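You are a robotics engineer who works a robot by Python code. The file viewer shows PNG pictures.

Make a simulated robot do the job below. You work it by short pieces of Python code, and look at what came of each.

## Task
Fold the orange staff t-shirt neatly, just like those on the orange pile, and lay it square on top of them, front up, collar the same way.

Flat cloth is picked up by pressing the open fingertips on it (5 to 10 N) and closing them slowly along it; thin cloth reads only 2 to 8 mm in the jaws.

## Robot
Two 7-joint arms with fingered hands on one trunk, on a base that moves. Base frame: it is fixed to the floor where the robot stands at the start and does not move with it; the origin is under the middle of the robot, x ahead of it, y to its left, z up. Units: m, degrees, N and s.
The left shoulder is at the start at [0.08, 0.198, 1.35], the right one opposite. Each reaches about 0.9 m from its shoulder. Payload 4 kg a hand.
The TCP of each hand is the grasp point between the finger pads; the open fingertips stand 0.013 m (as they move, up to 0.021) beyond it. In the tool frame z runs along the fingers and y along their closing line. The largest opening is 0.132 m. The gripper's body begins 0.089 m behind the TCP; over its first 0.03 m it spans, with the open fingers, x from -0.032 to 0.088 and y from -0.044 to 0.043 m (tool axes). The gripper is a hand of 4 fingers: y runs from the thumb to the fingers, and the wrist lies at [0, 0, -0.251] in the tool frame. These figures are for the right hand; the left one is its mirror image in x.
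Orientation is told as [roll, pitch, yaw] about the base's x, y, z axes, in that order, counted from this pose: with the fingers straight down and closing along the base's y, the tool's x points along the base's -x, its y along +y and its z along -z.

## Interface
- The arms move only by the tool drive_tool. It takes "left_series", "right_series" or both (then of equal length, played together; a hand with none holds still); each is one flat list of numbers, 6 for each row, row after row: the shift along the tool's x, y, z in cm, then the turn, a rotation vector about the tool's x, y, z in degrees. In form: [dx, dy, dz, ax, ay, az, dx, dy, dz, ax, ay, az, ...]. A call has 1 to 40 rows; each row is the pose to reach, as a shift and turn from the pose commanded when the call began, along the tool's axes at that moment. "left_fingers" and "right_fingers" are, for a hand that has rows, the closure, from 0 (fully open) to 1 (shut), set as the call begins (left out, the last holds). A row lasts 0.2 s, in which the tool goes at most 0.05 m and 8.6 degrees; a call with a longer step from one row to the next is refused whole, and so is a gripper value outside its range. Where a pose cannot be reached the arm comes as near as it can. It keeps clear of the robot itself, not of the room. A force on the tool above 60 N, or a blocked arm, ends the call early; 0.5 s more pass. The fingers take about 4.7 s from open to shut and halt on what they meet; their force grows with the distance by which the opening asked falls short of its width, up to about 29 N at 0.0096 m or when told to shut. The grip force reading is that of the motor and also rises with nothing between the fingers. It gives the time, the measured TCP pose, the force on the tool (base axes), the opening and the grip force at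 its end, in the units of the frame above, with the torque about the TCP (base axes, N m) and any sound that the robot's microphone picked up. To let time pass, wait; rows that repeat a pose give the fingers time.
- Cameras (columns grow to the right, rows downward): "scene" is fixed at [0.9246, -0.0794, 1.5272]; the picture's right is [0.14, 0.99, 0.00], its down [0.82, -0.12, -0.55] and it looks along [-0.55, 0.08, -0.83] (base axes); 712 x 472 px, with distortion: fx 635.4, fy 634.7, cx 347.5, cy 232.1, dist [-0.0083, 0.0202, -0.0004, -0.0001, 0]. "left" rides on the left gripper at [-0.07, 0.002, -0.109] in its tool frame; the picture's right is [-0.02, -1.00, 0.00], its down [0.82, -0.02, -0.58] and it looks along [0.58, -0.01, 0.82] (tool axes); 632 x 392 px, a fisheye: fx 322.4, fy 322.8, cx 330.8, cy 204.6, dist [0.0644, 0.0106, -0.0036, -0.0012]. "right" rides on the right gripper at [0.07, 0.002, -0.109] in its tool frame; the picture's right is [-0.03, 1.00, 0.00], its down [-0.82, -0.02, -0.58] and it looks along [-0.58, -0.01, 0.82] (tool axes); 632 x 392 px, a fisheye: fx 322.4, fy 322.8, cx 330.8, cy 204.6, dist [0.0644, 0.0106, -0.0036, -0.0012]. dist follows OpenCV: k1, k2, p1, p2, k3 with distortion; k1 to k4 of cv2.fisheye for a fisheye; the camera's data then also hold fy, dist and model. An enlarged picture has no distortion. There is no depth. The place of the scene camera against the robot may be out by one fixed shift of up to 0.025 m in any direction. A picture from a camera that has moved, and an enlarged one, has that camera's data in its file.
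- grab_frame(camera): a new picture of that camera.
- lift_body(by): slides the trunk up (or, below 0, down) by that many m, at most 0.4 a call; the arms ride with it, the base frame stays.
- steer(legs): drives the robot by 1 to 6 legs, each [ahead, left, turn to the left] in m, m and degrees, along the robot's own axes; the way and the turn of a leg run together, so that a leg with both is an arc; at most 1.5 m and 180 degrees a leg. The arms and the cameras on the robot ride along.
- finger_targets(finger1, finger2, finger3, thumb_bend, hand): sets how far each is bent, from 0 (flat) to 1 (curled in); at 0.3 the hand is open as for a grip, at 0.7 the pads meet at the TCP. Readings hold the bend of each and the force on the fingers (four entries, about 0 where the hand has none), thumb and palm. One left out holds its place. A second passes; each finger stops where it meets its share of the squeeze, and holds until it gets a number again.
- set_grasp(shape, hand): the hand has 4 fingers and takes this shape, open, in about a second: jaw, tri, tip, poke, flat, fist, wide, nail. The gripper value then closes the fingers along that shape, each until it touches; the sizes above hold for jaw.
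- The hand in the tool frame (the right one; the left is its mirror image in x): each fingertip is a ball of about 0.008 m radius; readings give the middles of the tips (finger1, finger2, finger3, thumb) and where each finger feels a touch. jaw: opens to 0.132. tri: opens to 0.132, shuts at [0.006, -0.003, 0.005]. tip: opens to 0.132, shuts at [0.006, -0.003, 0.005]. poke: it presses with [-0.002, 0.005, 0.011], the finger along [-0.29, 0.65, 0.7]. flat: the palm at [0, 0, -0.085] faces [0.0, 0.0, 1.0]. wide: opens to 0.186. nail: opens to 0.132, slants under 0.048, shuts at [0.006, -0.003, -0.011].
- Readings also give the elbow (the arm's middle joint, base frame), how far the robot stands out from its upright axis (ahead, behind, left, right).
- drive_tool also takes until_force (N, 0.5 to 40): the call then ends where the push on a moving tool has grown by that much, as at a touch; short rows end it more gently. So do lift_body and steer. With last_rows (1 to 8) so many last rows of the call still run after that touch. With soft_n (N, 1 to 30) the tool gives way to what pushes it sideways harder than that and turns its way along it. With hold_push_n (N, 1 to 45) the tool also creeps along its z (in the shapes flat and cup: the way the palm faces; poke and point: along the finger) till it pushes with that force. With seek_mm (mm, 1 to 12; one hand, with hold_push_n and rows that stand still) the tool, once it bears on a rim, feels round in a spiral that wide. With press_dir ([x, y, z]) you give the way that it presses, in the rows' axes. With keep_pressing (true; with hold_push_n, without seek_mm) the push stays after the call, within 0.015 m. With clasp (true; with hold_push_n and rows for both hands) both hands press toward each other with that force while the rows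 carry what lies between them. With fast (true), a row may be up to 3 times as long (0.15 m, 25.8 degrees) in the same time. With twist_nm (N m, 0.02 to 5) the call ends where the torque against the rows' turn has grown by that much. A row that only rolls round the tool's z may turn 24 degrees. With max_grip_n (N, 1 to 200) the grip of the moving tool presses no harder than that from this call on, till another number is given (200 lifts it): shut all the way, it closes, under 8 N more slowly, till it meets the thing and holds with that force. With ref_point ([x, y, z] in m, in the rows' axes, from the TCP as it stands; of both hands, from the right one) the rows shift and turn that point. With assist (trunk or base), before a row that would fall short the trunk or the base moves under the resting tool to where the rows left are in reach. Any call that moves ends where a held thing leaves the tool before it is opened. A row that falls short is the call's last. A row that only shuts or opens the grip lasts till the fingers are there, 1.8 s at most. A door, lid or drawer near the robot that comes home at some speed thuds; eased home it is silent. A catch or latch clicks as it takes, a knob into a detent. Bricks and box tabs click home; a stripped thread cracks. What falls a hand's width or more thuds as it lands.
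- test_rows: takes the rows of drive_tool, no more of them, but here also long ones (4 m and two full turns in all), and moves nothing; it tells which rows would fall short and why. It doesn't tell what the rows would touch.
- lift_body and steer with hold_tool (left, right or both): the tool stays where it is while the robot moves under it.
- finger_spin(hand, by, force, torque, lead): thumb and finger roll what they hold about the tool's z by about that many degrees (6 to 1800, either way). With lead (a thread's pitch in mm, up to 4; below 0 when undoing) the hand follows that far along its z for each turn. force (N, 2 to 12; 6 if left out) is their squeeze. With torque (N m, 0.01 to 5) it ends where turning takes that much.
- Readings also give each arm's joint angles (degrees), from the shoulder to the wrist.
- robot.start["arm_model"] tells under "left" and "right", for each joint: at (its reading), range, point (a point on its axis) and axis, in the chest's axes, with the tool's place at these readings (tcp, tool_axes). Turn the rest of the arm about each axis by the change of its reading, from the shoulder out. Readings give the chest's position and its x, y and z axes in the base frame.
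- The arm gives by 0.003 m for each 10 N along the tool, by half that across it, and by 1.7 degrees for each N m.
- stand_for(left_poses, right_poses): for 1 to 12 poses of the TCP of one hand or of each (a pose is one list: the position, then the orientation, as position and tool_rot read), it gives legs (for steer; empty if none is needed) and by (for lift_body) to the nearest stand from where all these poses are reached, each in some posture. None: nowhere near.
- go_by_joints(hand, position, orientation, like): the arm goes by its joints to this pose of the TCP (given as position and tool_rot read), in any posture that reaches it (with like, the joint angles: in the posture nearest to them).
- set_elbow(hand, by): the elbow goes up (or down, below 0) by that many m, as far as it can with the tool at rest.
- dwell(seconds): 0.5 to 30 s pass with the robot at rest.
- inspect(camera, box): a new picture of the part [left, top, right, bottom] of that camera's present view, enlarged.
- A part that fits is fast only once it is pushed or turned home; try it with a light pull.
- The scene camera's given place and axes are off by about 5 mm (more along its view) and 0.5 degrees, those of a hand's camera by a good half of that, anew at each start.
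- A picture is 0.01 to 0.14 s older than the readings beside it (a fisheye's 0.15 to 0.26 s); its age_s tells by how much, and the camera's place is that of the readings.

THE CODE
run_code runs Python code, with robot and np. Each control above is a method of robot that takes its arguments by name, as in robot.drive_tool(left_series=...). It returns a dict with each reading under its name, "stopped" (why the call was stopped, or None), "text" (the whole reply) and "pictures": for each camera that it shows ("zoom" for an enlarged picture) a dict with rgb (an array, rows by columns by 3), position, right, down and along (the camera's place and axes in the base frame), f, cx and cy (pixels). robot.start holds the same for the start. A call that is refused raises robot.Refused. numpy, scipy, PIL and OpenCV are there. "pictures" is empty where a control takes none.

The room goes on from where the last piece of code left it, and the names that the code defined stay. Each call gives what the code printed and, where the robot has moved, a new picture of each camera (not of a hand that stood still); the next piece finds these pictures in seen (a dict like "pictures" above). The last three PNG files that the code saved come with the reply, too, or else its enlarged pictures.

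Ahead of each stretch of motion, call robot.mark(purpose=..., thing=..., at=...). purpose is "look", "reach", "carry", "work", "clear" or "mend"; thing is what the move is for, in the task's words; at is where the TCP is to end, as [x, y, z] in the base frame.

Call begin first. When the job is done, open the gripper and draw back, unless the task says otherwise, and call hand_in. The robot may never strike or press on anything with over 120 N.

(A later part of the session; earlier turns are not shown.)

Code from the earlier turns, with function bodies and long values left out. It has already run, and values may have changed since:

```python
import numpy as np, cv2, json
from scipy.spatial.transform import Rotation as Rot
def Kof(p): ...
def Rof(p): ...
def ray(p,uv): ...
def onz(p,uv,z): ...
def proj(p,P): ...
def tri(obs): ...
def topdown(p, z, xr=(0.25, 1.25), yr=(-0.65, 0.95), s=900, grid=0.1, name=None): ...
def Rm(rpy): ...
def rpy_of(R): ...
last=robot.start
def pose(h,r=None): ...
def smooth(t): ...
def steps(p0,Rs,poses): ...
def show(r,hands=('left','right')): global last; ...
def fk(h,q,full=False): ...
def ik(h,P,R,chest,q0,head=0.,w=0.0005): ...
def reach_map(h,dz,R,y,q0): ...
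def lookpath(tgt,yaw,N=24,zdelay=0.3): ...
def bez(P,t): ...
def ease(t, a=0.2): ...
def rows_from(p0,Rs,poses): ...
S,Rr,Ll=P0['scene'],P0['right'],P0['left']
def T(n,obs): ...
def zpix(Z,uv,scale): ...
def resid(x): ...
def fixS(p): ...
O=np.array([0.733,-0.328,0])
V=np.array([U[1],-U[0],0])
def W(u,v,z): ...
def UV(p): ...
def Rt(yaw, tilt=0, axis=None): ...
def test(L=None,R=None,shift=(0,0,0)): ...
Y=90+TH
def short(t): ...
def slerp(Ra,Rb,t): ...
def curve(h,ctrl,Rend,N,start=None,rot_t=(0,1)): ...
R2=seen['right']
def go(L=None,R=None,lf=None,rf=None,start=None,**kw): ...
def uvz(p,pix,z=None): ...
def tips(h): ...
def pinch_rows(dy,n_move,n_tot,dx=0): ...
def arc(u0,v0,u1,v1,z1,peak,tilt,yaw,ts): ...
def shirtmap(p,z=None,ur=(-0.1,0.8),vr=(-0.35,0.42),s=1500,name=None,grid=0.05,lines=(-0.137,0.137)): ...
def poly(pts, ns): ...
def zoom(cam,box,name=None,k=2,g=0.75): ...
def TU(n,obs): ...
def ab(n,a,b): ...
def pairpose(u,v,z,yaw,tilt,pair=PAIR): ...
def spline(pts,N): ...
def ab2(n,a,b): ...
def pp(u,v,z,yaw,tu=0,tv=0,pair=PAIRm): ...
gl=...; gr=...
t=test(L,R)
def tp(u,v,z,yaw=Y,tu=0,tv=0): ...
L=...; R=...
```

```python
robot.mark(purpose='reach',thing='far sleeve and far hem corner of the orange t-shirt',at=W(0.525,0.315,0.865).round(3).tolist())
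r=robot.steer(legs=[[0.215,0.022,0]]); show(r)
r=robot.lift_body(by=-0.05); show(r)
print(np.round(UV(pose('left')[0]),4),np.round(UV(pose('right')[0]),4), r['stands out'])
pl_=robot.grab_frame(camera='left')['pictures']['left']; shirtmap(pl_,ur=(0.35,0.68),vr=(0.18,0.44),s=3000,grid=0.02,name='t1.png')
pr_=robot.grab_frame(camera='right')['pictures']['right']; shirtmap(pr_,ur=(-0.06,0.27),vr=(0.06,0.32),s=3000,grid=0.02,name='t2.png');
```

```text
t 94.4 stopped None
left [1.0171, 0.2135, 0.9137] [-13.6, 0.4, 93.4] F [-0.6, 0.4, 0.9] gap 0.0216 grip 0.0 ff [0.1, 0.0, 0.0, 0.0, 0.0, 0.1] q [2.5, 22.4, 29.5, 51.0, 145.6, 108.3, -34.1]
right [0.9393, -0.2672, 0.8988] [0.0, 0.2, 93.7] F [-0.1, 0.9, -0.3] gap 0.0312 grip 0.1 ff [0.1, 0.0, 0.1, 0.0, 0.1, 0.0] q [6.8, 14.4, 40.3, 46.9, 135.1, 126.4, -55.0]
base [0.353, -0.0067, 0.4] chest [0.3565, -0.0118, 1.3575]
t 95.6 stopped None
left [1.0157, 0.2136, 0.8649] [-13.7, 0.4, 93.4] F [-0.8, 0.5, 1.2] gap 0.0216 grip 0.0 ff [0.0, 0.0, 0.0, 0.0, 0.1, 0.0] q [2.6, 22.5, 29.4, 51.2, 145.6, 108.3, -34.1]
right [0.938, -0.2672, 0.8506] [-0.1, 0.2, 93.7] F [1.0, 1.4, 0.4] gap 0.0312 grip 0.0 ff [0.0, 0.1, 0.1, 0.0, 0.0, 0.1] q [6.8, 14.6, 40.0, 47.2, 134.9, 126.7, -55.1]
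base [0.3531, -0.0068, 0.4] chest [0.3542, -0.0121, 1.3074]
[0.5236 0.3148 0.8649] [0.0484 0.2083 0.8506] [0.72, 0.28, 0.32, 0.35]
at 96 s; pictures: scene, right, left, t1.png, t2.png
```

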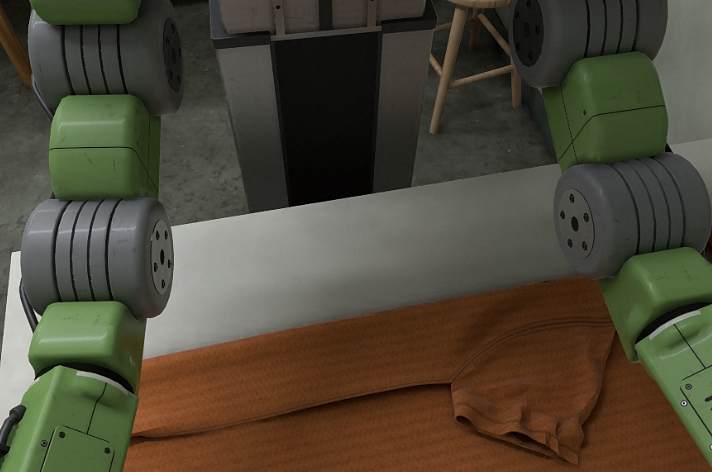

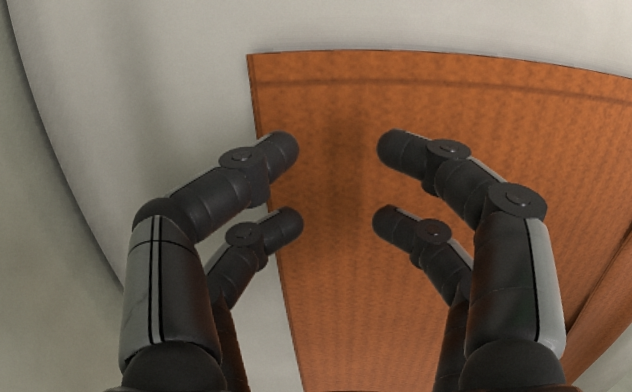

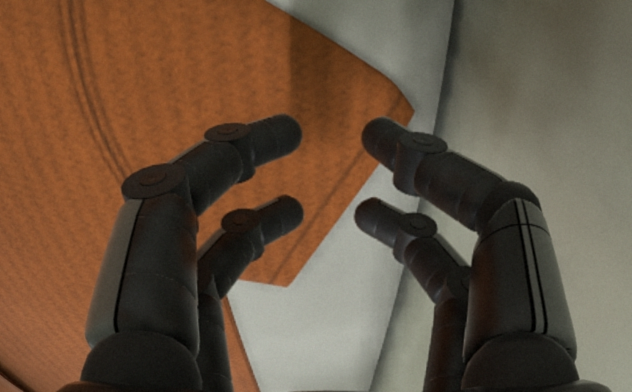

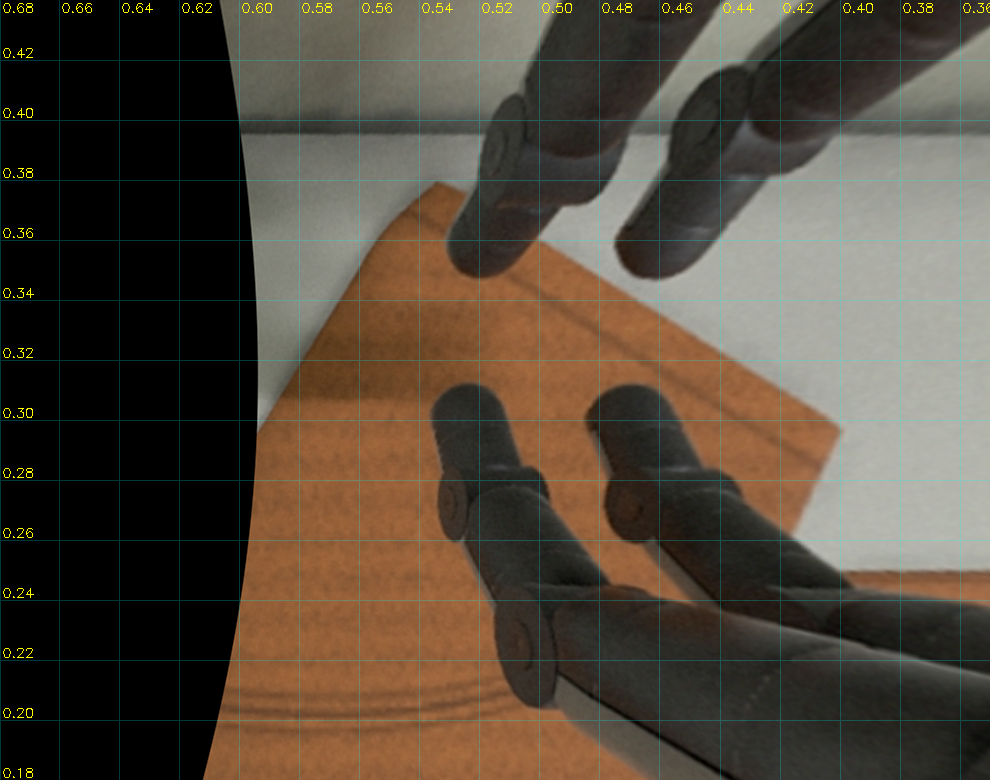

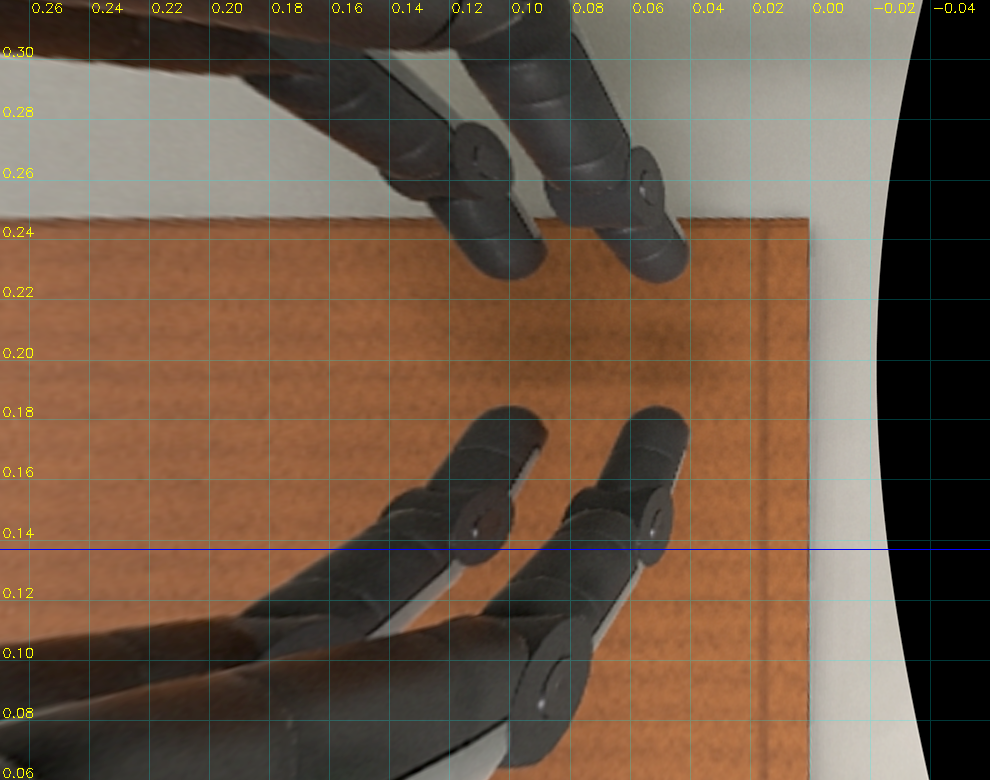

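```python
O=O+V*0.003
INN=np.array([0,0.022,0.005])   # inner (near-side) fingertips of the left hand at yaw 93
gl=pp(0.530,0.314,0.8145,Y,-17,0,pair=INN); gr=tp(0.034,0.2165,0.8195)
L=curve('left',[gl[0]+[0,0,0.015],gl[0]],gl[1],5); R=curve('right',[gr[0]+[0,0,0.01],gr[0]],gr[1],5)
L2=[gl]*5+[pp(0.530,0.314-0.016*t,0.8145,Y,-17*(1-t),0,pair=INN) for t in np.linspace(0.2,1,5)]
L2+=[L2[-1]]*3
t=test(L+L2,R+[gr]*len(L2)); print(t)
if 'every' in t:
    r=go(L,R,lf=1-0.028/0.132)
    r=go(L2,[gr]*len(L2),start={'left':gl,'right':gr},hold_push_n=7)
    print(np.round([UV(t) for t in tips('left')],4).tolist()); print(np.round([UV(t) for t in tips('right')],4).tolist())
```

```text
every row is in reach
t 97.1 stopped None
left [1.0372, 0.2205, 0.8259] [-17.2, 0.3, 93.3] F [-0.2, 0.5, 2.0] gap 0.0273 grip 0.0 ff [0.0, 0.0, 0.1, 0.0, 0.0, 0.0] q [3.1, 26.5, 21.5, 48.0, 152.1, 94.1, -28.4]
right [0.9503, -0.2808, 0.8184] [-0.1, 0.2, 93.7] F [1.3, 1.1, -1.0] gap 0.0312 grip 0.0 ff [0.0, 0.0, 0.0, 0.0, 0.0, 0.0] q [8.1, 20.2, 32.0, 44.0, 140.1, 117.9, -51.2]
base [0.3531, -0.0068, 0.4] chest [0.3546, -0.0121, 1.3074]
["left joints allow a turn about the tool's z of: [140.0, -200.0]", "right joints allow a turn about the tool's z of: [220.0, -130.0]"]
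t 100.2 stopped None
left [1.0275, 0.221, 0.8156] [-0.3, 0.0, 93.2] F [0.9, 1.5, 8.0] gap 0.0278 grip 0.1 ff [0.0, 0.0, 0.1, 0.1, 0.0, 0.0] q [3.1, 56.1, 2.9, 20.8, 151.4, 94.9, -28.8]
right [0.9506, -0.2808, 0.8149] [-0.1, 0.2, 93.7] F [-1.2, 0.5, 5.6] gap 0.0304 grip 0.2 ff [0.0, 0.0, 0.0, 0.1, 0.1, 0.0] q [8.1, 21.0, 30.9, 43.4, 140.7, 116.8, -50.6]
base [0.3531, -0.0068, 0.4] chest [0.3529, -0.012, 1.3075]
["left joints allow a turn about the tool's z of: [150.0, -200.0]", "right joints allow a turn about the tool's z of: [220.0, -130.0]"]
[[0.5482, 0.3009, 0.8106], [0.5125, 0.3022, 0.8101], [0.512, 0.3445, 0.81], [0.5486, 0.3463, 0.8109]]
[[0.0162, 0.1943, 0.8098], [0.0525, 0.1941, 0.8098], [0.0525, 0.239, 0.8092], [0.015, 0.2398, 0.8088]]
at 100 s; pictures: scene, right, left
```

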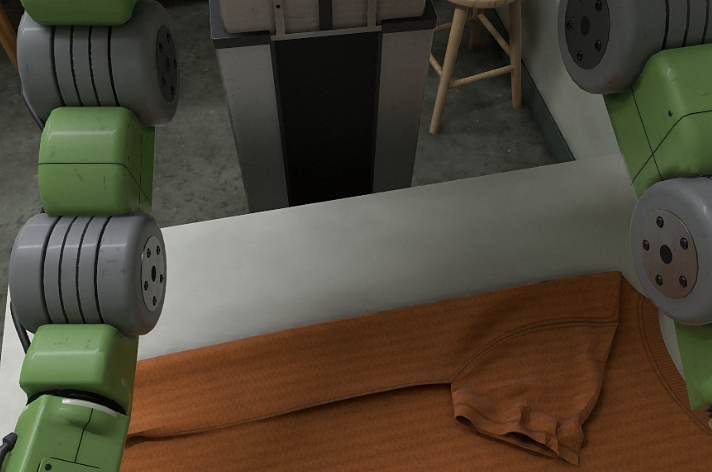

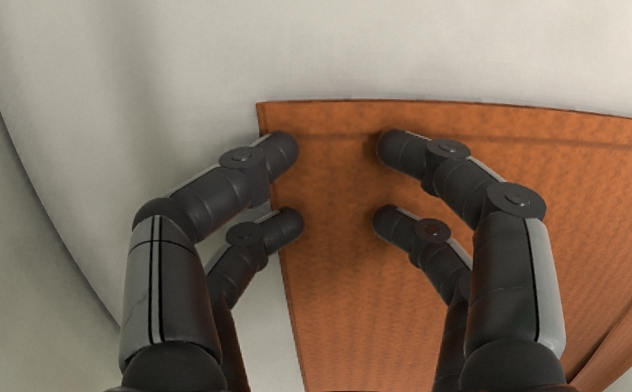

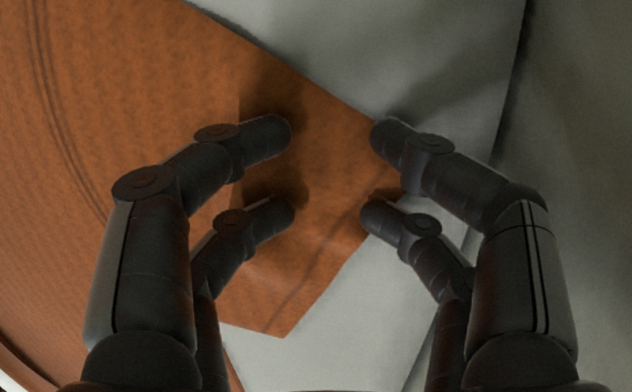

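```python
robot.mark(purpose='work',thing='far side of the orange t-shirt',at=W(0.53,-0.06,0.835).round(3).tolist())
r=robot.drive_tool(left_series=pinch_rows(0.012,5,8),right_series=pinch_rows(0.013,5,8),left_fingers=1,right_fingers=1,hold_push_n=7); show(r)
print(np.round([UV(t) for t in tips('left')],4).tolist()); print(np.round([UV(t) for t in tips('right')],4).tolist())
Zf=zoom('left',[220,60,440,280],'z1.png',k=1.5,g=0.6); Zg=zoom('right',[220,60,440,280],'z2.png',k=1.5)
```

```text
t 102.6 stopped None
left [1.015, 0.2198, 0.8163] [0.1, 0.1, 93.2] F [0.9, -0.3, 7.1] gap 0.0 grip 29.9 ff [0.0, 0.0, 0.0, 0.0, 0.0, 0.0] q [3.1, 47.0, 11.7, 25.4, 148.7, 101.3, -31.5]
right [0.9385, -0.2817, 0.8152] [-0.4, 0.3, 93.7] F [1.9, 1.2, 7.1] gap 0.0 grip 29.2 ff [0.0, 0.0, 0.1, 0.0, 0.0, 0.0] q [8.4, 16.7, 33.7, 46.4, 139.7, 118.6, -51.9]
base [0.353, -0.0068, 0.4] chest [0.3533, -0.012, 1.3074]
[[0.5473, 0.3048, 0.8109], [0.512, 0.3048, 0.8104], [0.5115, 0.3193, 0.8104], [0.5477, 0.3149, 0.8101]]
[[0.0155, 0.1954, 0.8099], [0.0519, 0.1957, 0.8098], [0.0515, 0.2114, 0.8091], [0.0146, 0.211, 0.8087]]
at 103 s; pictures: scene, right, left, z1.png, z2.png
```

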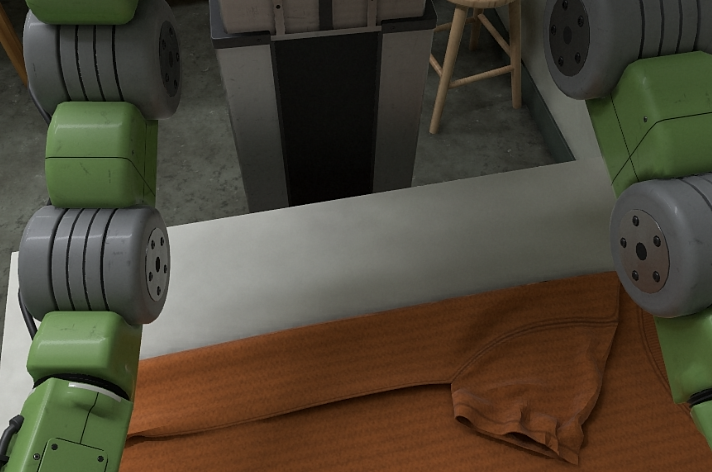

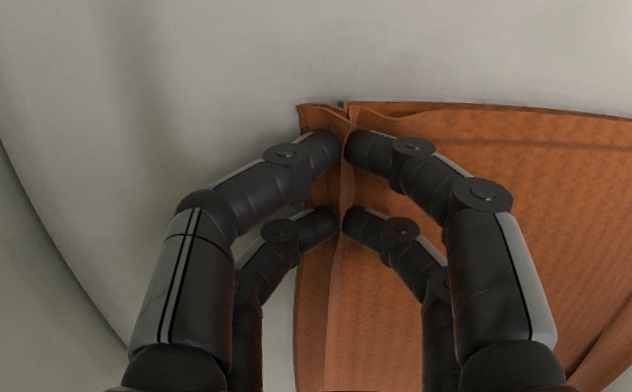

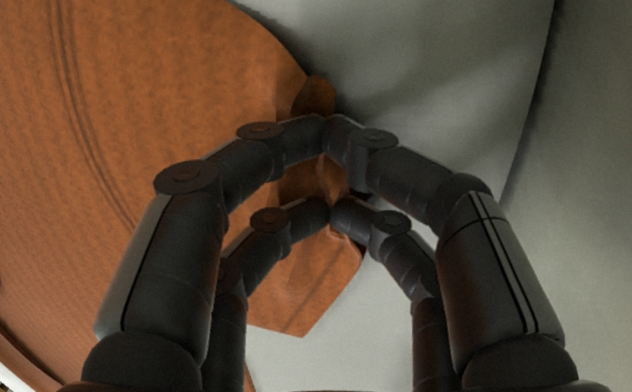

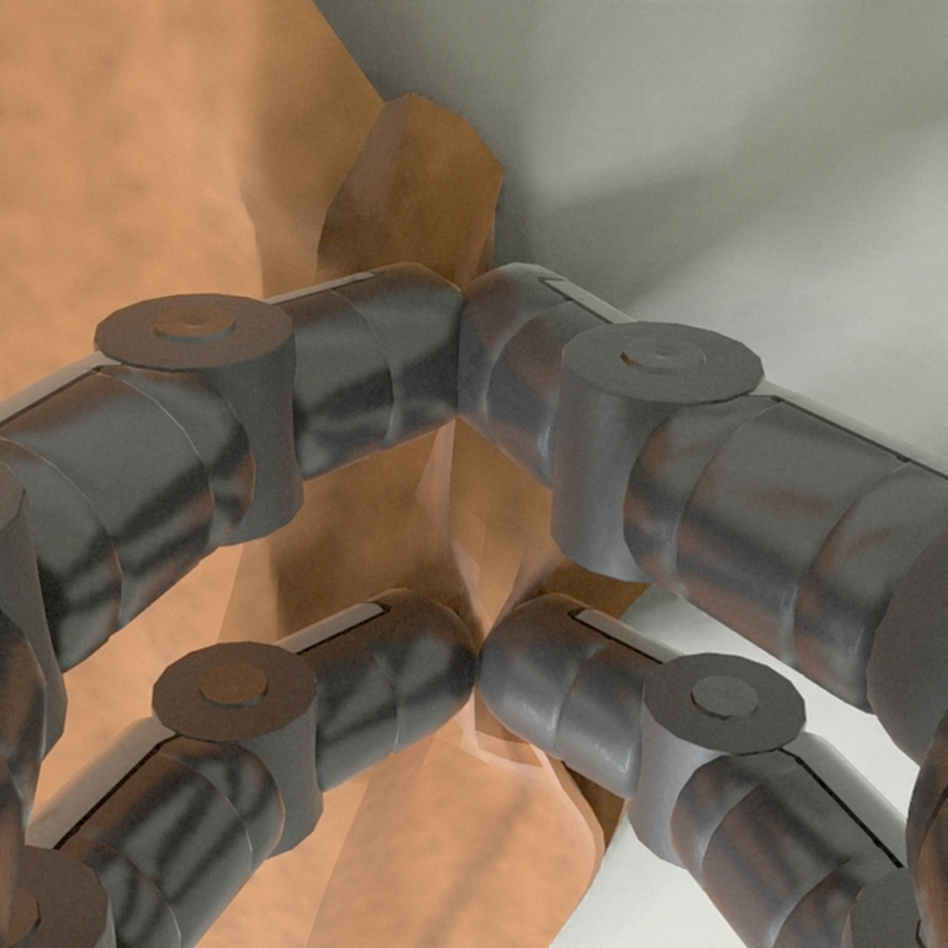

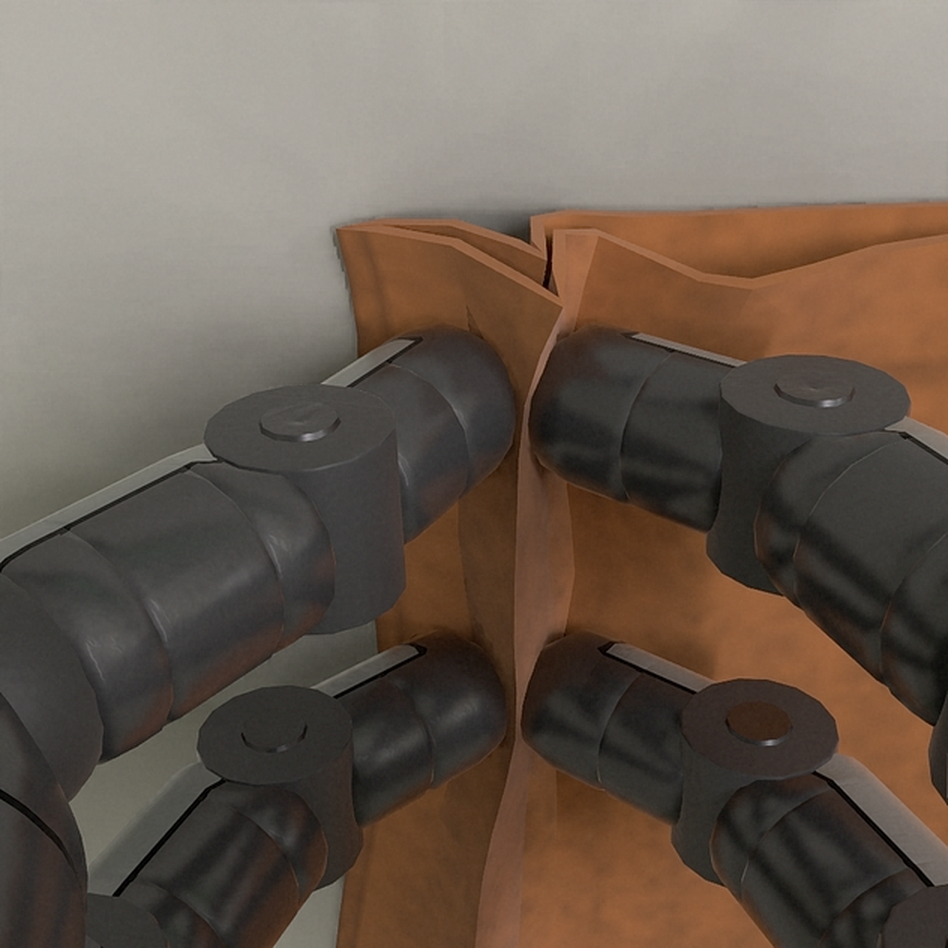

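```python
N=24
FL=[tp(a[0],a[1],a[2],Y,a[3]) for a in spline([(0.530,0.311,0.8163,0),(0.530,0.245,0.925,-8),(0.530,0.140,0.992,-15),(0.530,0.035,0.935,-16),(0.530,-0.054,0.838,-14)],N)]
FR=[tp(a[0],a[1],a[2],Y,a[3]) for a in spline([(0.0335,0.2035,0.8152,0),(0.0335,0.178,0.856,-4),(0.0335,0.137,0.876,-12),(0.0335,0.097,0.858,-20),(0.0335,0.067,0.826,-25)],N)]
t=test(FL,FR); print(t)
if 'every' in t:
    r=go(FL[:12],FR[:12])
```

```text
every row is in reach
t 106.3 stopped None
left [0.8427, 0.2084, 0.9889] [-15.2, -0.3, 93.6] F [0.1, 0.5, 0.8] gap 0.0 grip 29.0 ff [0.1, 0.0, 0.0, 0.1, 0.0, 0.0] q [2.6, -25.6, 76.3, 76.3, 121.1, 145.8, -57.9]
right [0.8696, -0.2861, 0.8727] [-11.6, -0.4, 93.2] F [1.3, 1.7, -1.5] gap 0.0 grip 28.8 ff [0.0, 0.0, 0.0, 0.0, 0.0, 0.1] q [12.2, -12.2, 51.4, 73.4, 138.6, 126.6, -58.9]
base [0.353, -0.0068, 0.4] chest [0.3533, -0.0121, 1.3074]
["left joints allow a turn about the tool's z of: [120.0, -240.0]", "right joints allow a turn about the tool's z of: [240.0, -120.0]"]
at 106 s; pictures: scene, right, left
```

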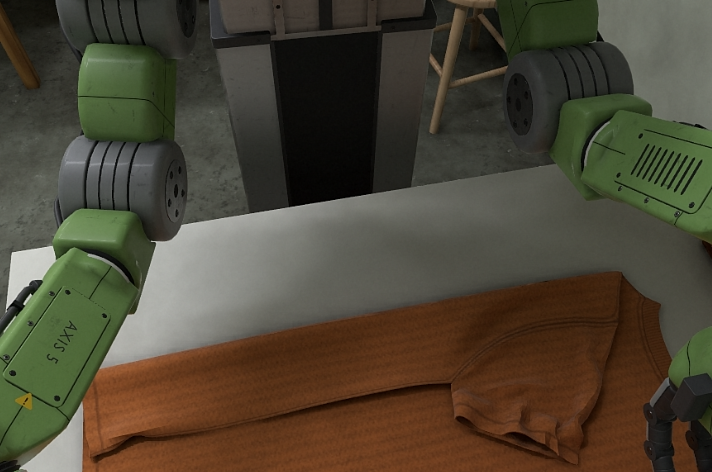

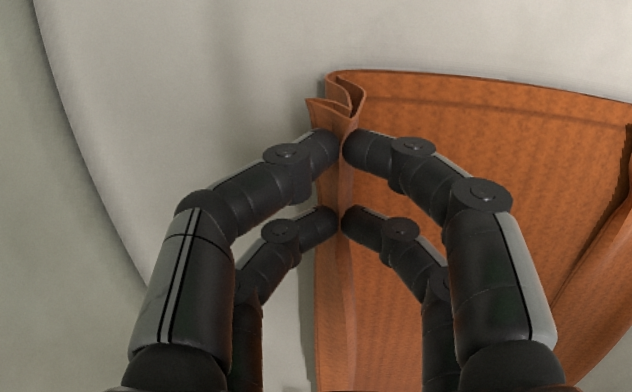

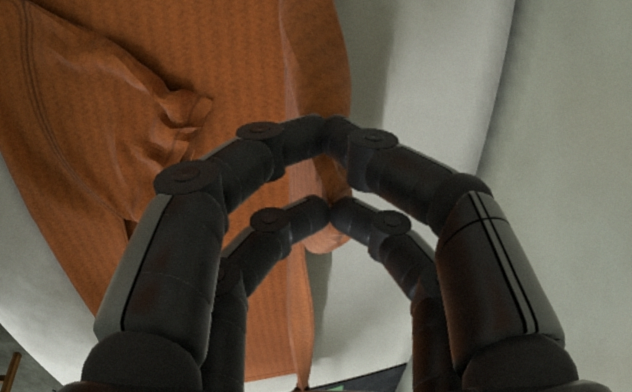

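```python
r=go(FL[12:],FR[12:],start={'left':FL[11],'right':FR[11]}); gl=FL[-1]; gr=FR[-1]
shirtmap(robot.grab_frame(camera='left')['pictures']['left'],vr=(-0.2,0.25),name='t1.png')
shirtmap(robot.grab_frame(camera='right')['pictures']['right'],vr=(-0.2,0.25),name='t2.png');
```

```text
t 111.9 stopped None
left [0.6492, 0.1966, 0.8336] [-14.2, -0.1, 93.7] F [-0.1, 0.7, 0.6] gap 0.0 grip 29.3 ff [0.0, 0.0, 0.1, 0.0, 0.1, 0.0] q [2.0, -53.2, 37.3, 121.1, 143.5, 110.9, -34.7]
right [0.7991, -0.2895, 0.8223] [-24.8, -0.4, 93.1] F [1.1, 1.8, 1.8] gap 0.0 grip 29.1 ff [0.1, 0.0, 0.1, 0.1, 0.0, 0.1] q [18.7, -33.8, 44.3, 94.6, 159.1, 98.7, -51.0]
base [0.3531, -0.0068, 0.4] chest [0.3509, -0.0121, 1.3039]
["left joints allow a turn about the tool's z of: [140.0, -210.0]", "right joints allow a turn about the tool's z of: [220.0, -120.0]"]
at 113 s; pictures: scene, right, left, t1.png, t2.png
```

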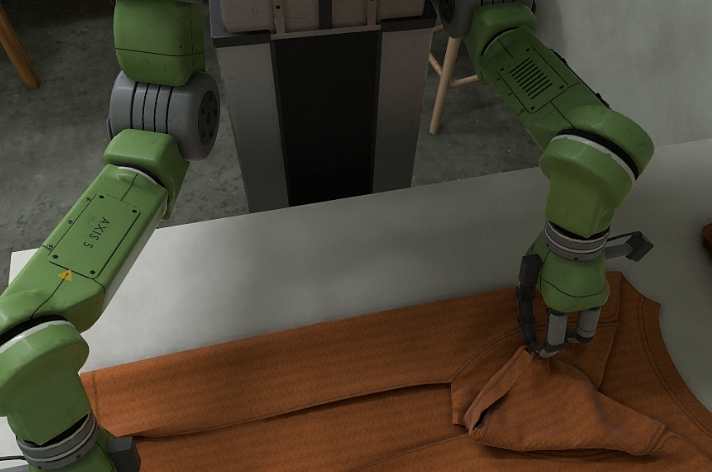

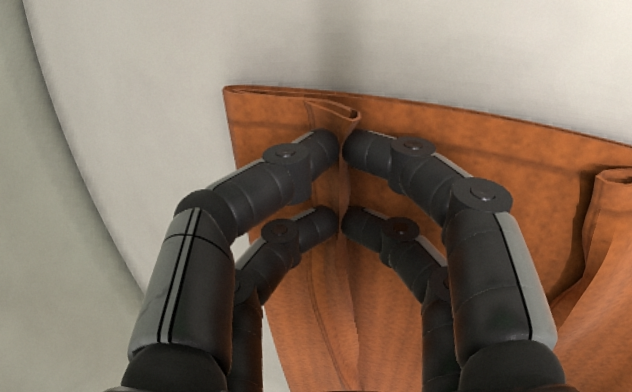

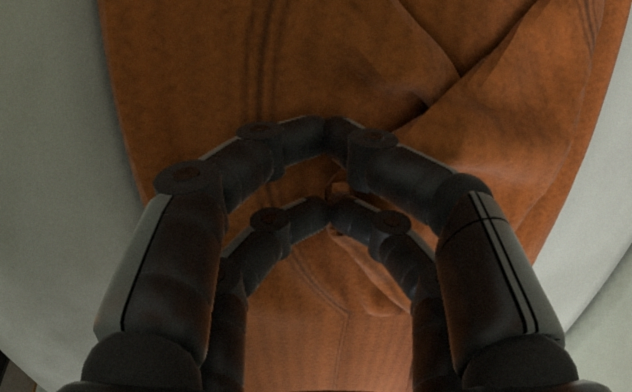

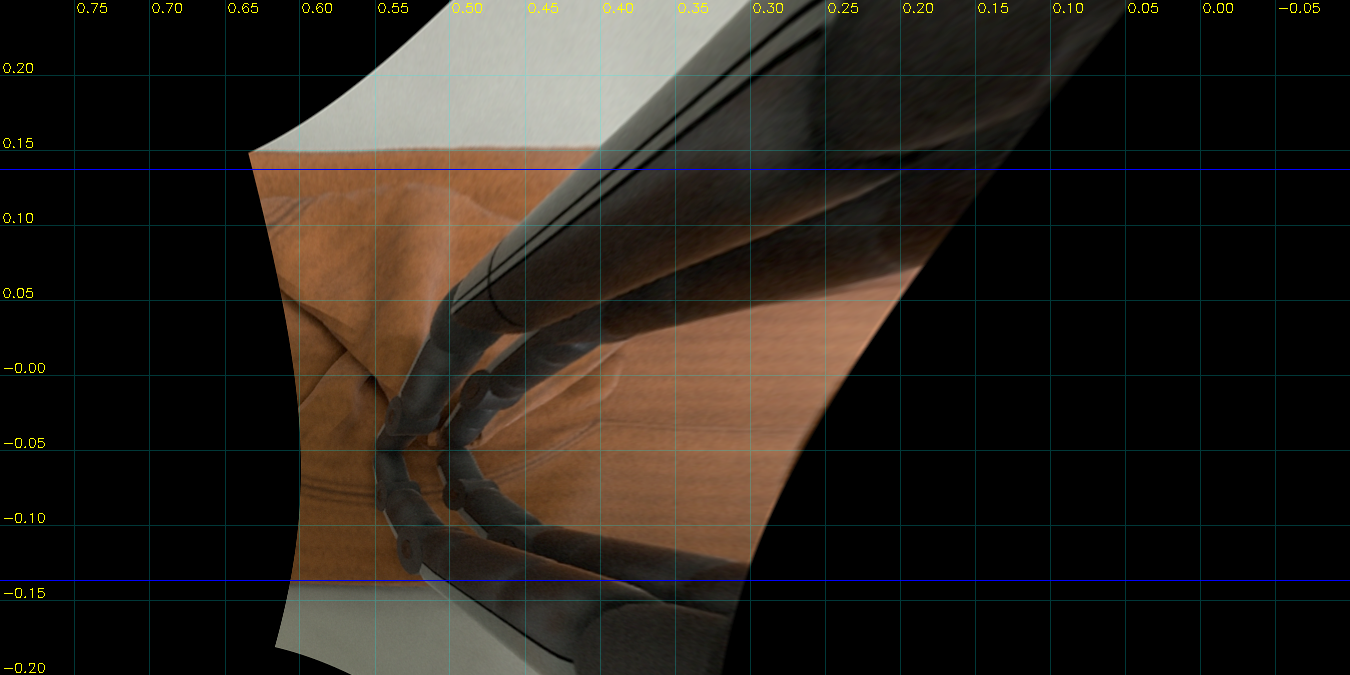

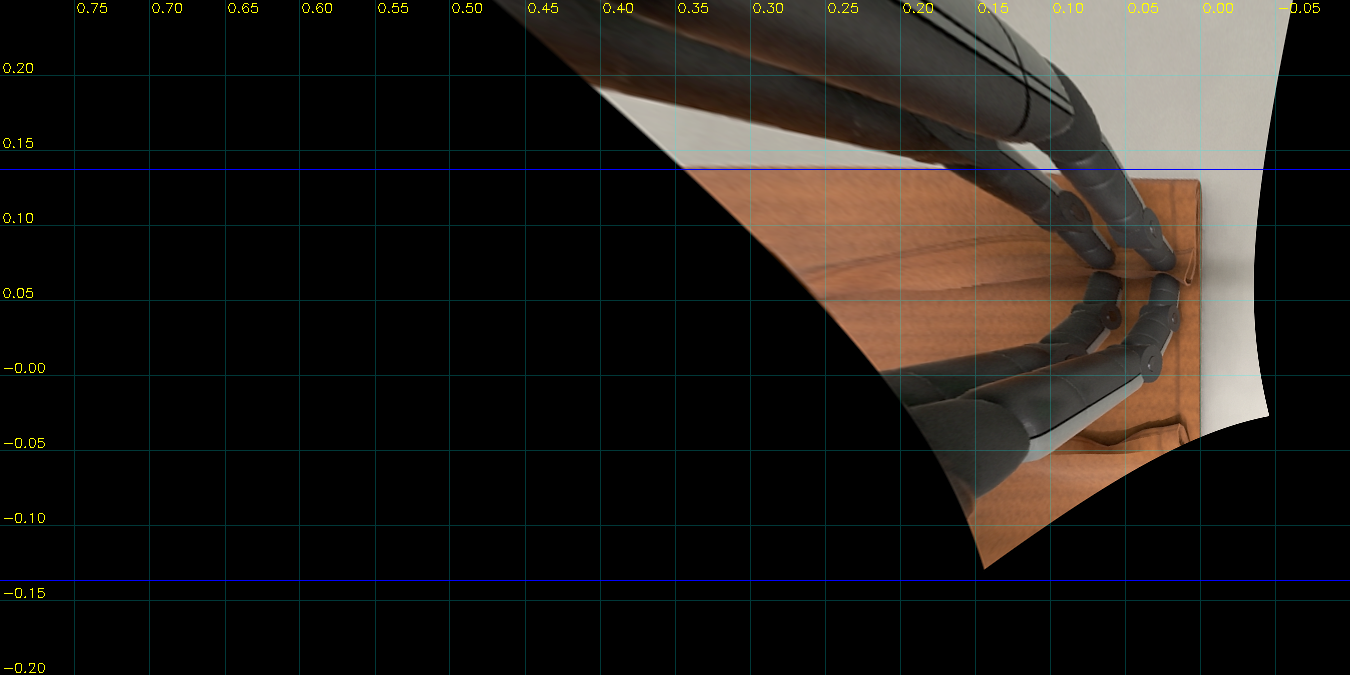

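```python
a=tp(0.537,-0.067,0.834,Y,-12)
r=go(poly([gl,a],[3]),start={'left':gl}); gl=a
L=poly([gl,gl,tp(0.537,-0.082,0.829,Y,-8),tp(0.537,-0.108,0.828,Y,-2),tp(0.537,-0.112,0.845,Y,0),tp(0.53,-0.09,0.90,Y,0)],[2,4,5,1,3])
R=poly([gr,gr,tp(0.0335,0.050,0.8235,Y,-14),tp(0.0335,0.005,0.8225,Y,-3),tp(0.0335,-0.003,0.84,Y,0),tp(0.036,0.01,0.90,Y,0)],[2,4,5,1,3])
t=test(L,R); print(t)
if 'every' in t:
    robot.mark(purpose='clear',thing='far flap of the orange t-shirt',at=L[-1][0].round(3).tolist())
    r=go(L,R,lf=1-0.03/0.132,rf=1-0.030/0.132,start={'left':gl,'right':gr})
    shirtmap(robot.grab_frame(camera='left')['pictures']['left'],vr=(-0.2,0.25),name='t1.png')
    shirtmap(robot.grab_frame(camera='right')['pictures']['right'],vr=(-0.2,0.25),name='t2.png')
```

```text
t 117.3 stopped None
left [0.6362, 0.2023, 0.8297] [-12.2, 0.0, 93.7] F [0.8, 0.6, 1.5] gap 0.0 grip 29.4 ff [0.0, 0.1, 0.0, 0.0, 0.0, 0.1] q [4.6, -60.8, 46.7, 114.1, 146.5, 106.4, -35.0]
right [0.799, -0.2897, 0.8222] [-24.8, -0.4, 93.0] F [0.3, 1.4, 1.7] gap 0.0 grip 28.7 ff [0.0, 0.0, 0.0, 0.1, 0.0, 0.0] q [18.7, -28.8, 35.1, 99.7, 158.5, 99.7, -51.3]
base [0.3531, -0.0068, 0.4] chest [0.3508, -0.0124, 1.3114]
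["left joints allow a turn about the tool's z of: [130.0, 0.0]"]
every row is in reach
t 121.7 stopped None
left [0.6131, 0.1943, 0.8962] [0.0, 0.1, 93.7] F [-0.7, -0.3, 0.9] gap 0.0304 grip 0.1 ff [0.0, 0.1, 0.1, 0.1, 0.0, 0.1] q [2.5, -60.8, 60.6, 113.5, 118.8, 149.4, -60.4]
right [0.7429, -0.2907, 0.8965] [0.1, -0.2, 93.0] F [3.2, 0.6, -1.7] gap 0.0294 grip 0.1 ff [0.1, 0.1, 0.1, 0.0, 0.0, 0.0] q [15.1, -28.7, 59.3, 87.4, 105.5, 164.3, -92.4]
base [0.3531, -0.0068, 0.4] chest [0.3511, -0.0121, 1.31]
["left joints allow a turn about the tool's z of: [110.0, -240.0]", "right joints allow a turn about the tool's z of: [260.0, -30.0]"]
at 122 s; pictures: scene, right, left, t1.png, t2.png
```

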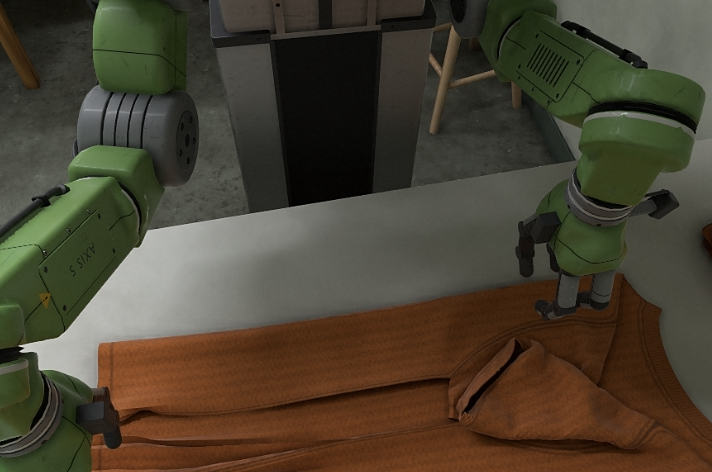

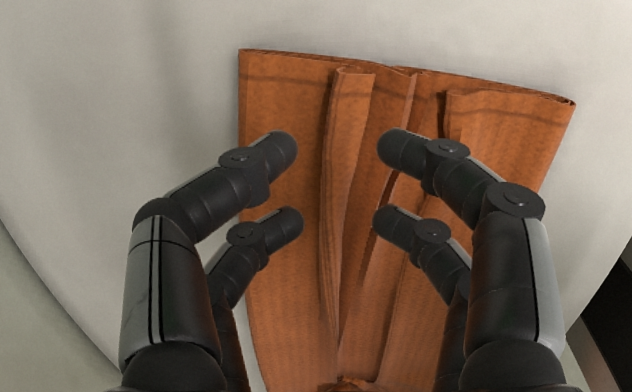

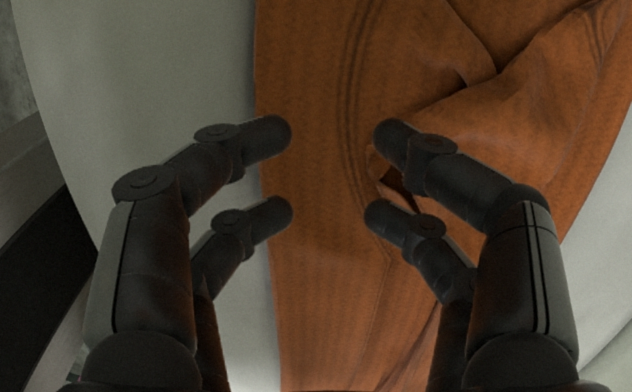

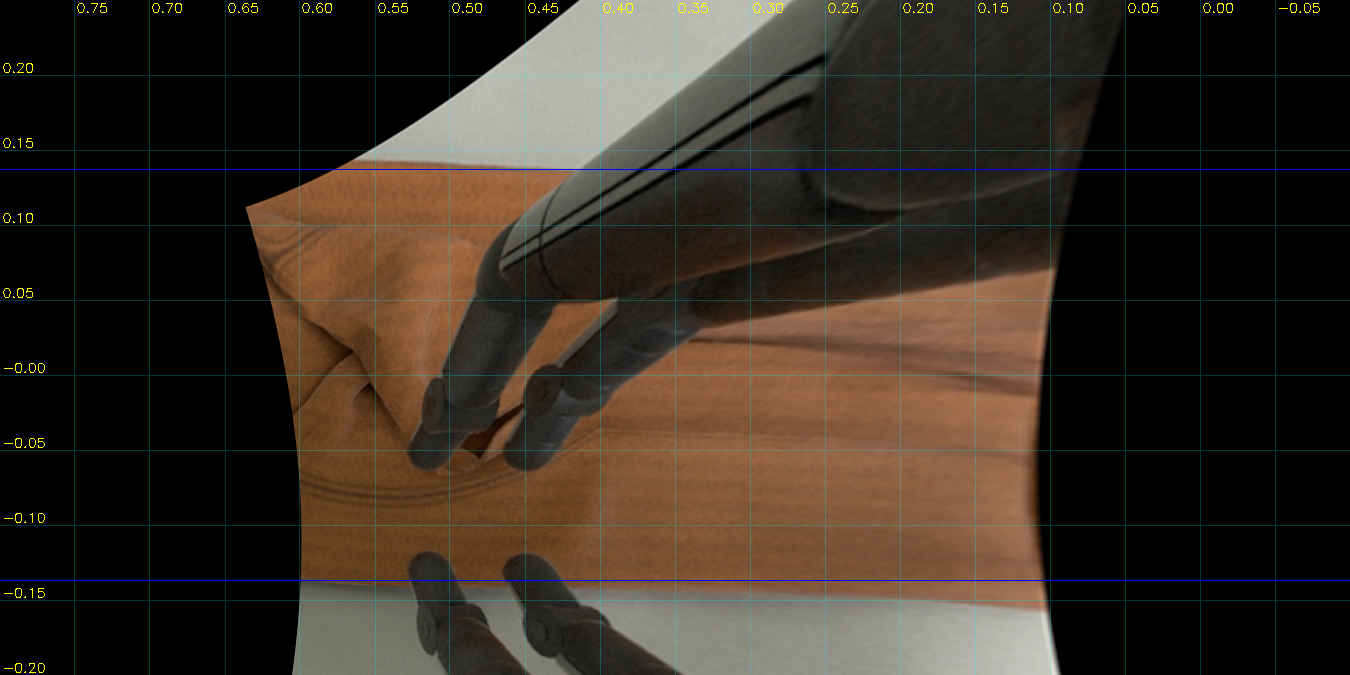

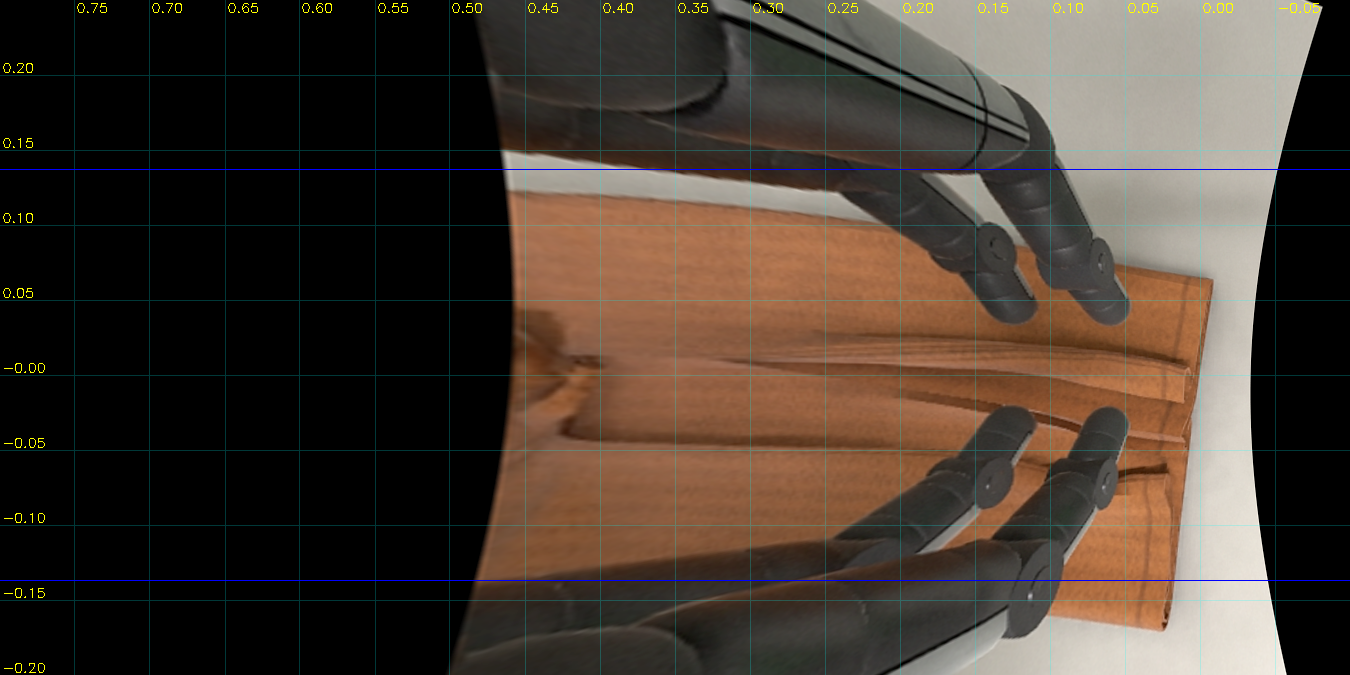

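```python
def Rz(a): return Rot.from_euler('z',a,degrees=True).as_matrix()
def equiv(ps,base):
    # poses as they would be for a robot at base=(x,y,heading,chest_z), moved to where the robot now stands
    c=np.array(last['chest position']); h=last['robot x, y, heading'][2]
    A=Rz(h-base[2]); b=np.array([base[0],base[1],base[3]])
    return [(c+A@(np.array(p)-b),A@R_) for p,R_ in ps]
def testb(L,R,base): return test(equiv(L,base) if L else None,equiv(R,base) if R else None)
print('other things on floor',np.round(onz(fixS(S),[(30,86),(393,70),(434,133),(517,107)],0),2).tolist(), np.round(onz(Rr,[(78,134),(103,163)],0),2).tolist(), np.round(onz(R2,[(73,105),(98,136)],0),2).tolist())
def rf(x,y,z,yaw,roll=0,pitch=0): return (np.array([x,y,z]),Rm([0,0,0])@np.eye(3) if False else Rot.from_euler('x',roll,degrees=True).as_matrix()@Rot.from_euler('y',pitch,degrees=True).as_matrix()@Rm([0,0,yaw]))
for ryaw in (0,180):
  for xn in (0.36,0.43):
    out=[]
    for d in (-0.05,0.0,0.05,0.1,0.15,0.2,0.25,0.3,0.35):
        L=[rf(0.42,0.2,0.88,135),rf(xn,0.2,0.86,180),rf(xn,d,0.815,180)]
        R=[rf(0.5,-0.15,0.88,90),rf(xn+0.2,-0.1,0.86,ryaw),rf(xn+0.2,d,0.815,ryaw)]
        t=short(testb(L,R,(0,0,0,1.31))); out.append((d,t[:75]))
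    print('right yaw',ryaw,'xn',xn)
    for o in out: print('  ',o)
```

```text
other things on floor [[-0.81, -0.91, 0.0], [-0.72, 0.32, -0.0], [-0.42, 0.39, 0.0], [-0.49, 0.69, 0.0]] [[0.66, -1.27, 0.0], [0.81, -1.19, 0.0]] [[0.67, -1.28, 0.0], [0.82, -1.2, 0.0]]
right yaw 0 xn 0.36
   (-0.05, 'left row 3 (row 3: the arm would meet the other arm; short by 0.02 m and 0.')
   (0.0, 'OK')
   (0.05, 'OK')
   (0.1, 'OK')
   (0.15, 'OK')
   (0.2, 'right row 3 (row 3: the arm is stretched; short by 0.033 m and 0.0 degrees;')
   (0.25, 'right row 3 (row 3: the arm is stretched; short by 0.079 m and 0.0 degrees;')
   (0.3, 'right row 3 (row 3: the arm is stretched; short by 0.129 m and 0.0 degrees;')
   (0.35, 'right row 3 (row 3: the arm is stretched; short by 0.177 m and 0.0 degrees;')
right yaw 0 xn 0.43
   (-0.05, 'left row 3 (row 3: the arm would meet the other arm; short by 0.032 m and 0')
   (0.0, 'left row 3 (row 3: the arm would meet the other arm; short by 0.011 m and 0')
   (0.05, 'right row 3 (row 3: the arm is stretched; short by 0.007 m and 0.0 degrees;')
   (0.1, 'right row 3 (row 3: the arm is stretched; short by 0.048 m and 0.0 degrees;')
   (0.15, 'right row 3 (row 3: the arm is stretched; short by 0.093 m and 0.0 degrees;')
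   (0.2, 'right row 3 (row 3: the arm is stretched; short by 0.14 m and 0.0 degrees; ')
   (0.25, 'right row 3 (row 3: the arm is stretched; short by 0.187 m and 0.0 degrees;')
   (0.3, 'right row 3 (row 3: the arm is stretched; short by 0.235 m and 0.0 degrees;')
   (0.35, 'right row 3 (row 3: the arm is stretched; short by 0.283 m and 0.0 degrees;')
right yaw 180 xn 0.36
   (-0.05, 'left row 3 (row 3: the arm would meet the other arm; short by 0.019 m and 0')
   (0.0, 'left row 3 (row 3: the arm would meet the other arm; short by 0.004 m and 0')
   (0.05, 'OK')
   (0.1, 'OK')
   (0.15, 'OK')
   (0.2, 'right row 3 (row 3: the arm is stretched; short by 0.034 m and 0.0 degrees;')
   (0.25, 'right row 3 (row 3: the arm is stretched; short by 0.079 m and 0.0 degrees;')
   (0.3, 'right row 3 (row 3: the arm is stretched; short by 0.129 m and 0.0 degrees;')
   (0.35, 'right row 3 (row 3: the arm is stretched; short by 0.177 m and 0.0 degrees;')
right yaw 180 xn 0.43
   (-0.05, 'left row 3 (row 3: the arm would meet the other arm; short by 0.034 m and 0')
   (0.0, 'left row 3 (row 3: the arm would meet the other arm; short by 0.011 m and 0')
   (0.05, 'right row 3 (row 3: the arm is stretched; short by 0.008 m and 0.0 degrees;')
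   (0.1, 'right row 3 (row 3: the arm is stretched; short by 0.048 m and 0.0 degrees;')
   (0.15, 'right row 3 (row 3: the arm is stretched; short by 0.094 m and 0.0 degrees;')
   (0.2, 'right row 3 (row 3: the arm is stretched; short by 0.14 m and 0.0 degrees; ')
   (0.25, 'right row 3 (row 3: the arm is stretched; short by 0.188 m and 0.0 degrees;')
   (0.3, 'right row 3 (row 3: the arm is stretched; short by 0.235 m and 0.0 degrees;')
   (0.35, 'right row 3 (row 3: the arm is stretched; short by 0.283 m and 0.0 degrees;')
at 122 s; pictures: scene
```

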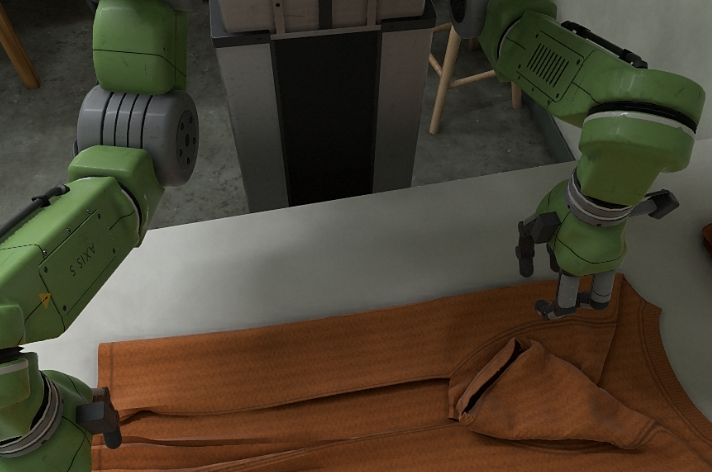

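```python
YN=3.45
def hp(u,v,z,yaw,tv=0,tu=0): return tp(u,v,z,yaw,tu,tv)
# base given in shirt coordinates
def baseUV(u,v,head,cz): p=W(u,v,0); return (p[0],p[1],head,cz)
def okpair(L,R,base):
    pre=lambda h,a: [(np.array(base[:2]+(0,))+Rz(base[2])@np.array(p),Rz(base[2])@Rm([0,0,y])) for p,y in a]
    Ls=pre('left',[((0.45,0.18,0.88),135),((0.5,0.12,0.88),180)])+[L]; Rs_=pre('right',[((0.4,-0.2,0.88),45),((0.38,-0.18,0.88),0)])+[R]
    return short(testb(Ls,Rs_,base))
import time; t0=time.time()
for head,vb in ((-10,-0.40),(-20,-0.40),(-30,-0.39)):
    for z,tv in ((0.815,0),(0.97,-10),(0.84,-25)):
        s=''
        for du in np.arange(-0.45,0.11,0.05):
            t=okpair(hp(du,0.105,z,183.45,tv),hp(du,-0.11,z,YN,tv),baseUV(0,vb,head,1.31))
            s+=' '+('o' if t=='OK' else ('A' if 'other arm' in t else 'B' if 'body' in t else 'S' if 'stretch' in t else 'J')+t[0])
        print(head,z,tv,s)
print(time.time()-t0)
```

```text
-10 0.815 0  Sl Sl Sl Sl o o o o o o Ar Ar
-10 0.97 -10  Sl Bl Br o o Jr Jr Jr Jr Jr Jr Ar
-10 0.84 -25  Jl Jl Jl Jl Jl o o o o Ar Ar Ar
-20 0.815 0  Sl Sl Sl o o o o o o o Ar Ar
-20 0.97 -10  Sl o o o o Jr Jr Jr Jr Jr Ar Ar
-20 0.84 -25  Jl Jl Jl Jl o o o o o Ar Ar Ar
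-30 0.815 0  Sl Sl o o o o o o o o Ar Ar
-30 0.97 -10  o o o o o o Jr Jr Jr Ar Al Al
-30 0.84 -25  Jl Jl o o o o o o o Ar Ar Ar
18.118268251419067
at 122 s; pictures: scene
```

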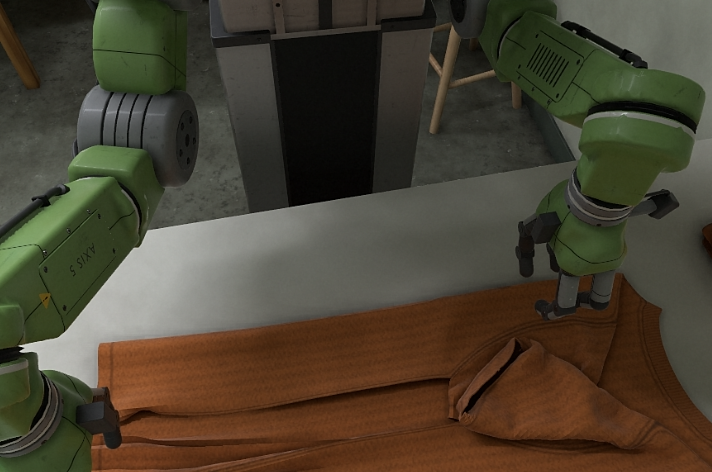

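```python
pr_=robot.grab_frame(camera='right')['pictures']['right']
Zg=zoom('right',[220,20,600,200],'z1.png',k=2)
print(uvz(pr_,[(239,48),(300,55),(400,66),(500,86),(576,103),(240,120),(243,230),(556,150)],0.806))
sc=fixS(robot.grab_frame(camera='scene')['pictures']['scene']); print(uvz(sc,[(99,343),(98,385),(200,330),(300,317),(400,304),(500,289),(622,274),(661,306)],0.807))
shirtmap(sc,vr=(-0.25,0.12),name='t1.png');
```

```text
[[-0.0094, 0.063], [-0.0022, 0.0263], [0.0058, -0.0341], [0.0159, -0.1032], [0.0232, -0.1704], [0.0374, 0.0693], [0.1311, 0.0845], [0.0621, -0.1645]]
[[0.0192, -0.1679], [0.0189, -0.1154], [0.1374, -0.1612], [0.2573, -0.1546], [0.3802, -0.1478], [0.5072, -0.1434], [0.6655, -0.1334], [0.6927, -0.0819]]
at 122 s; pictures: z1.png, t1.png
```

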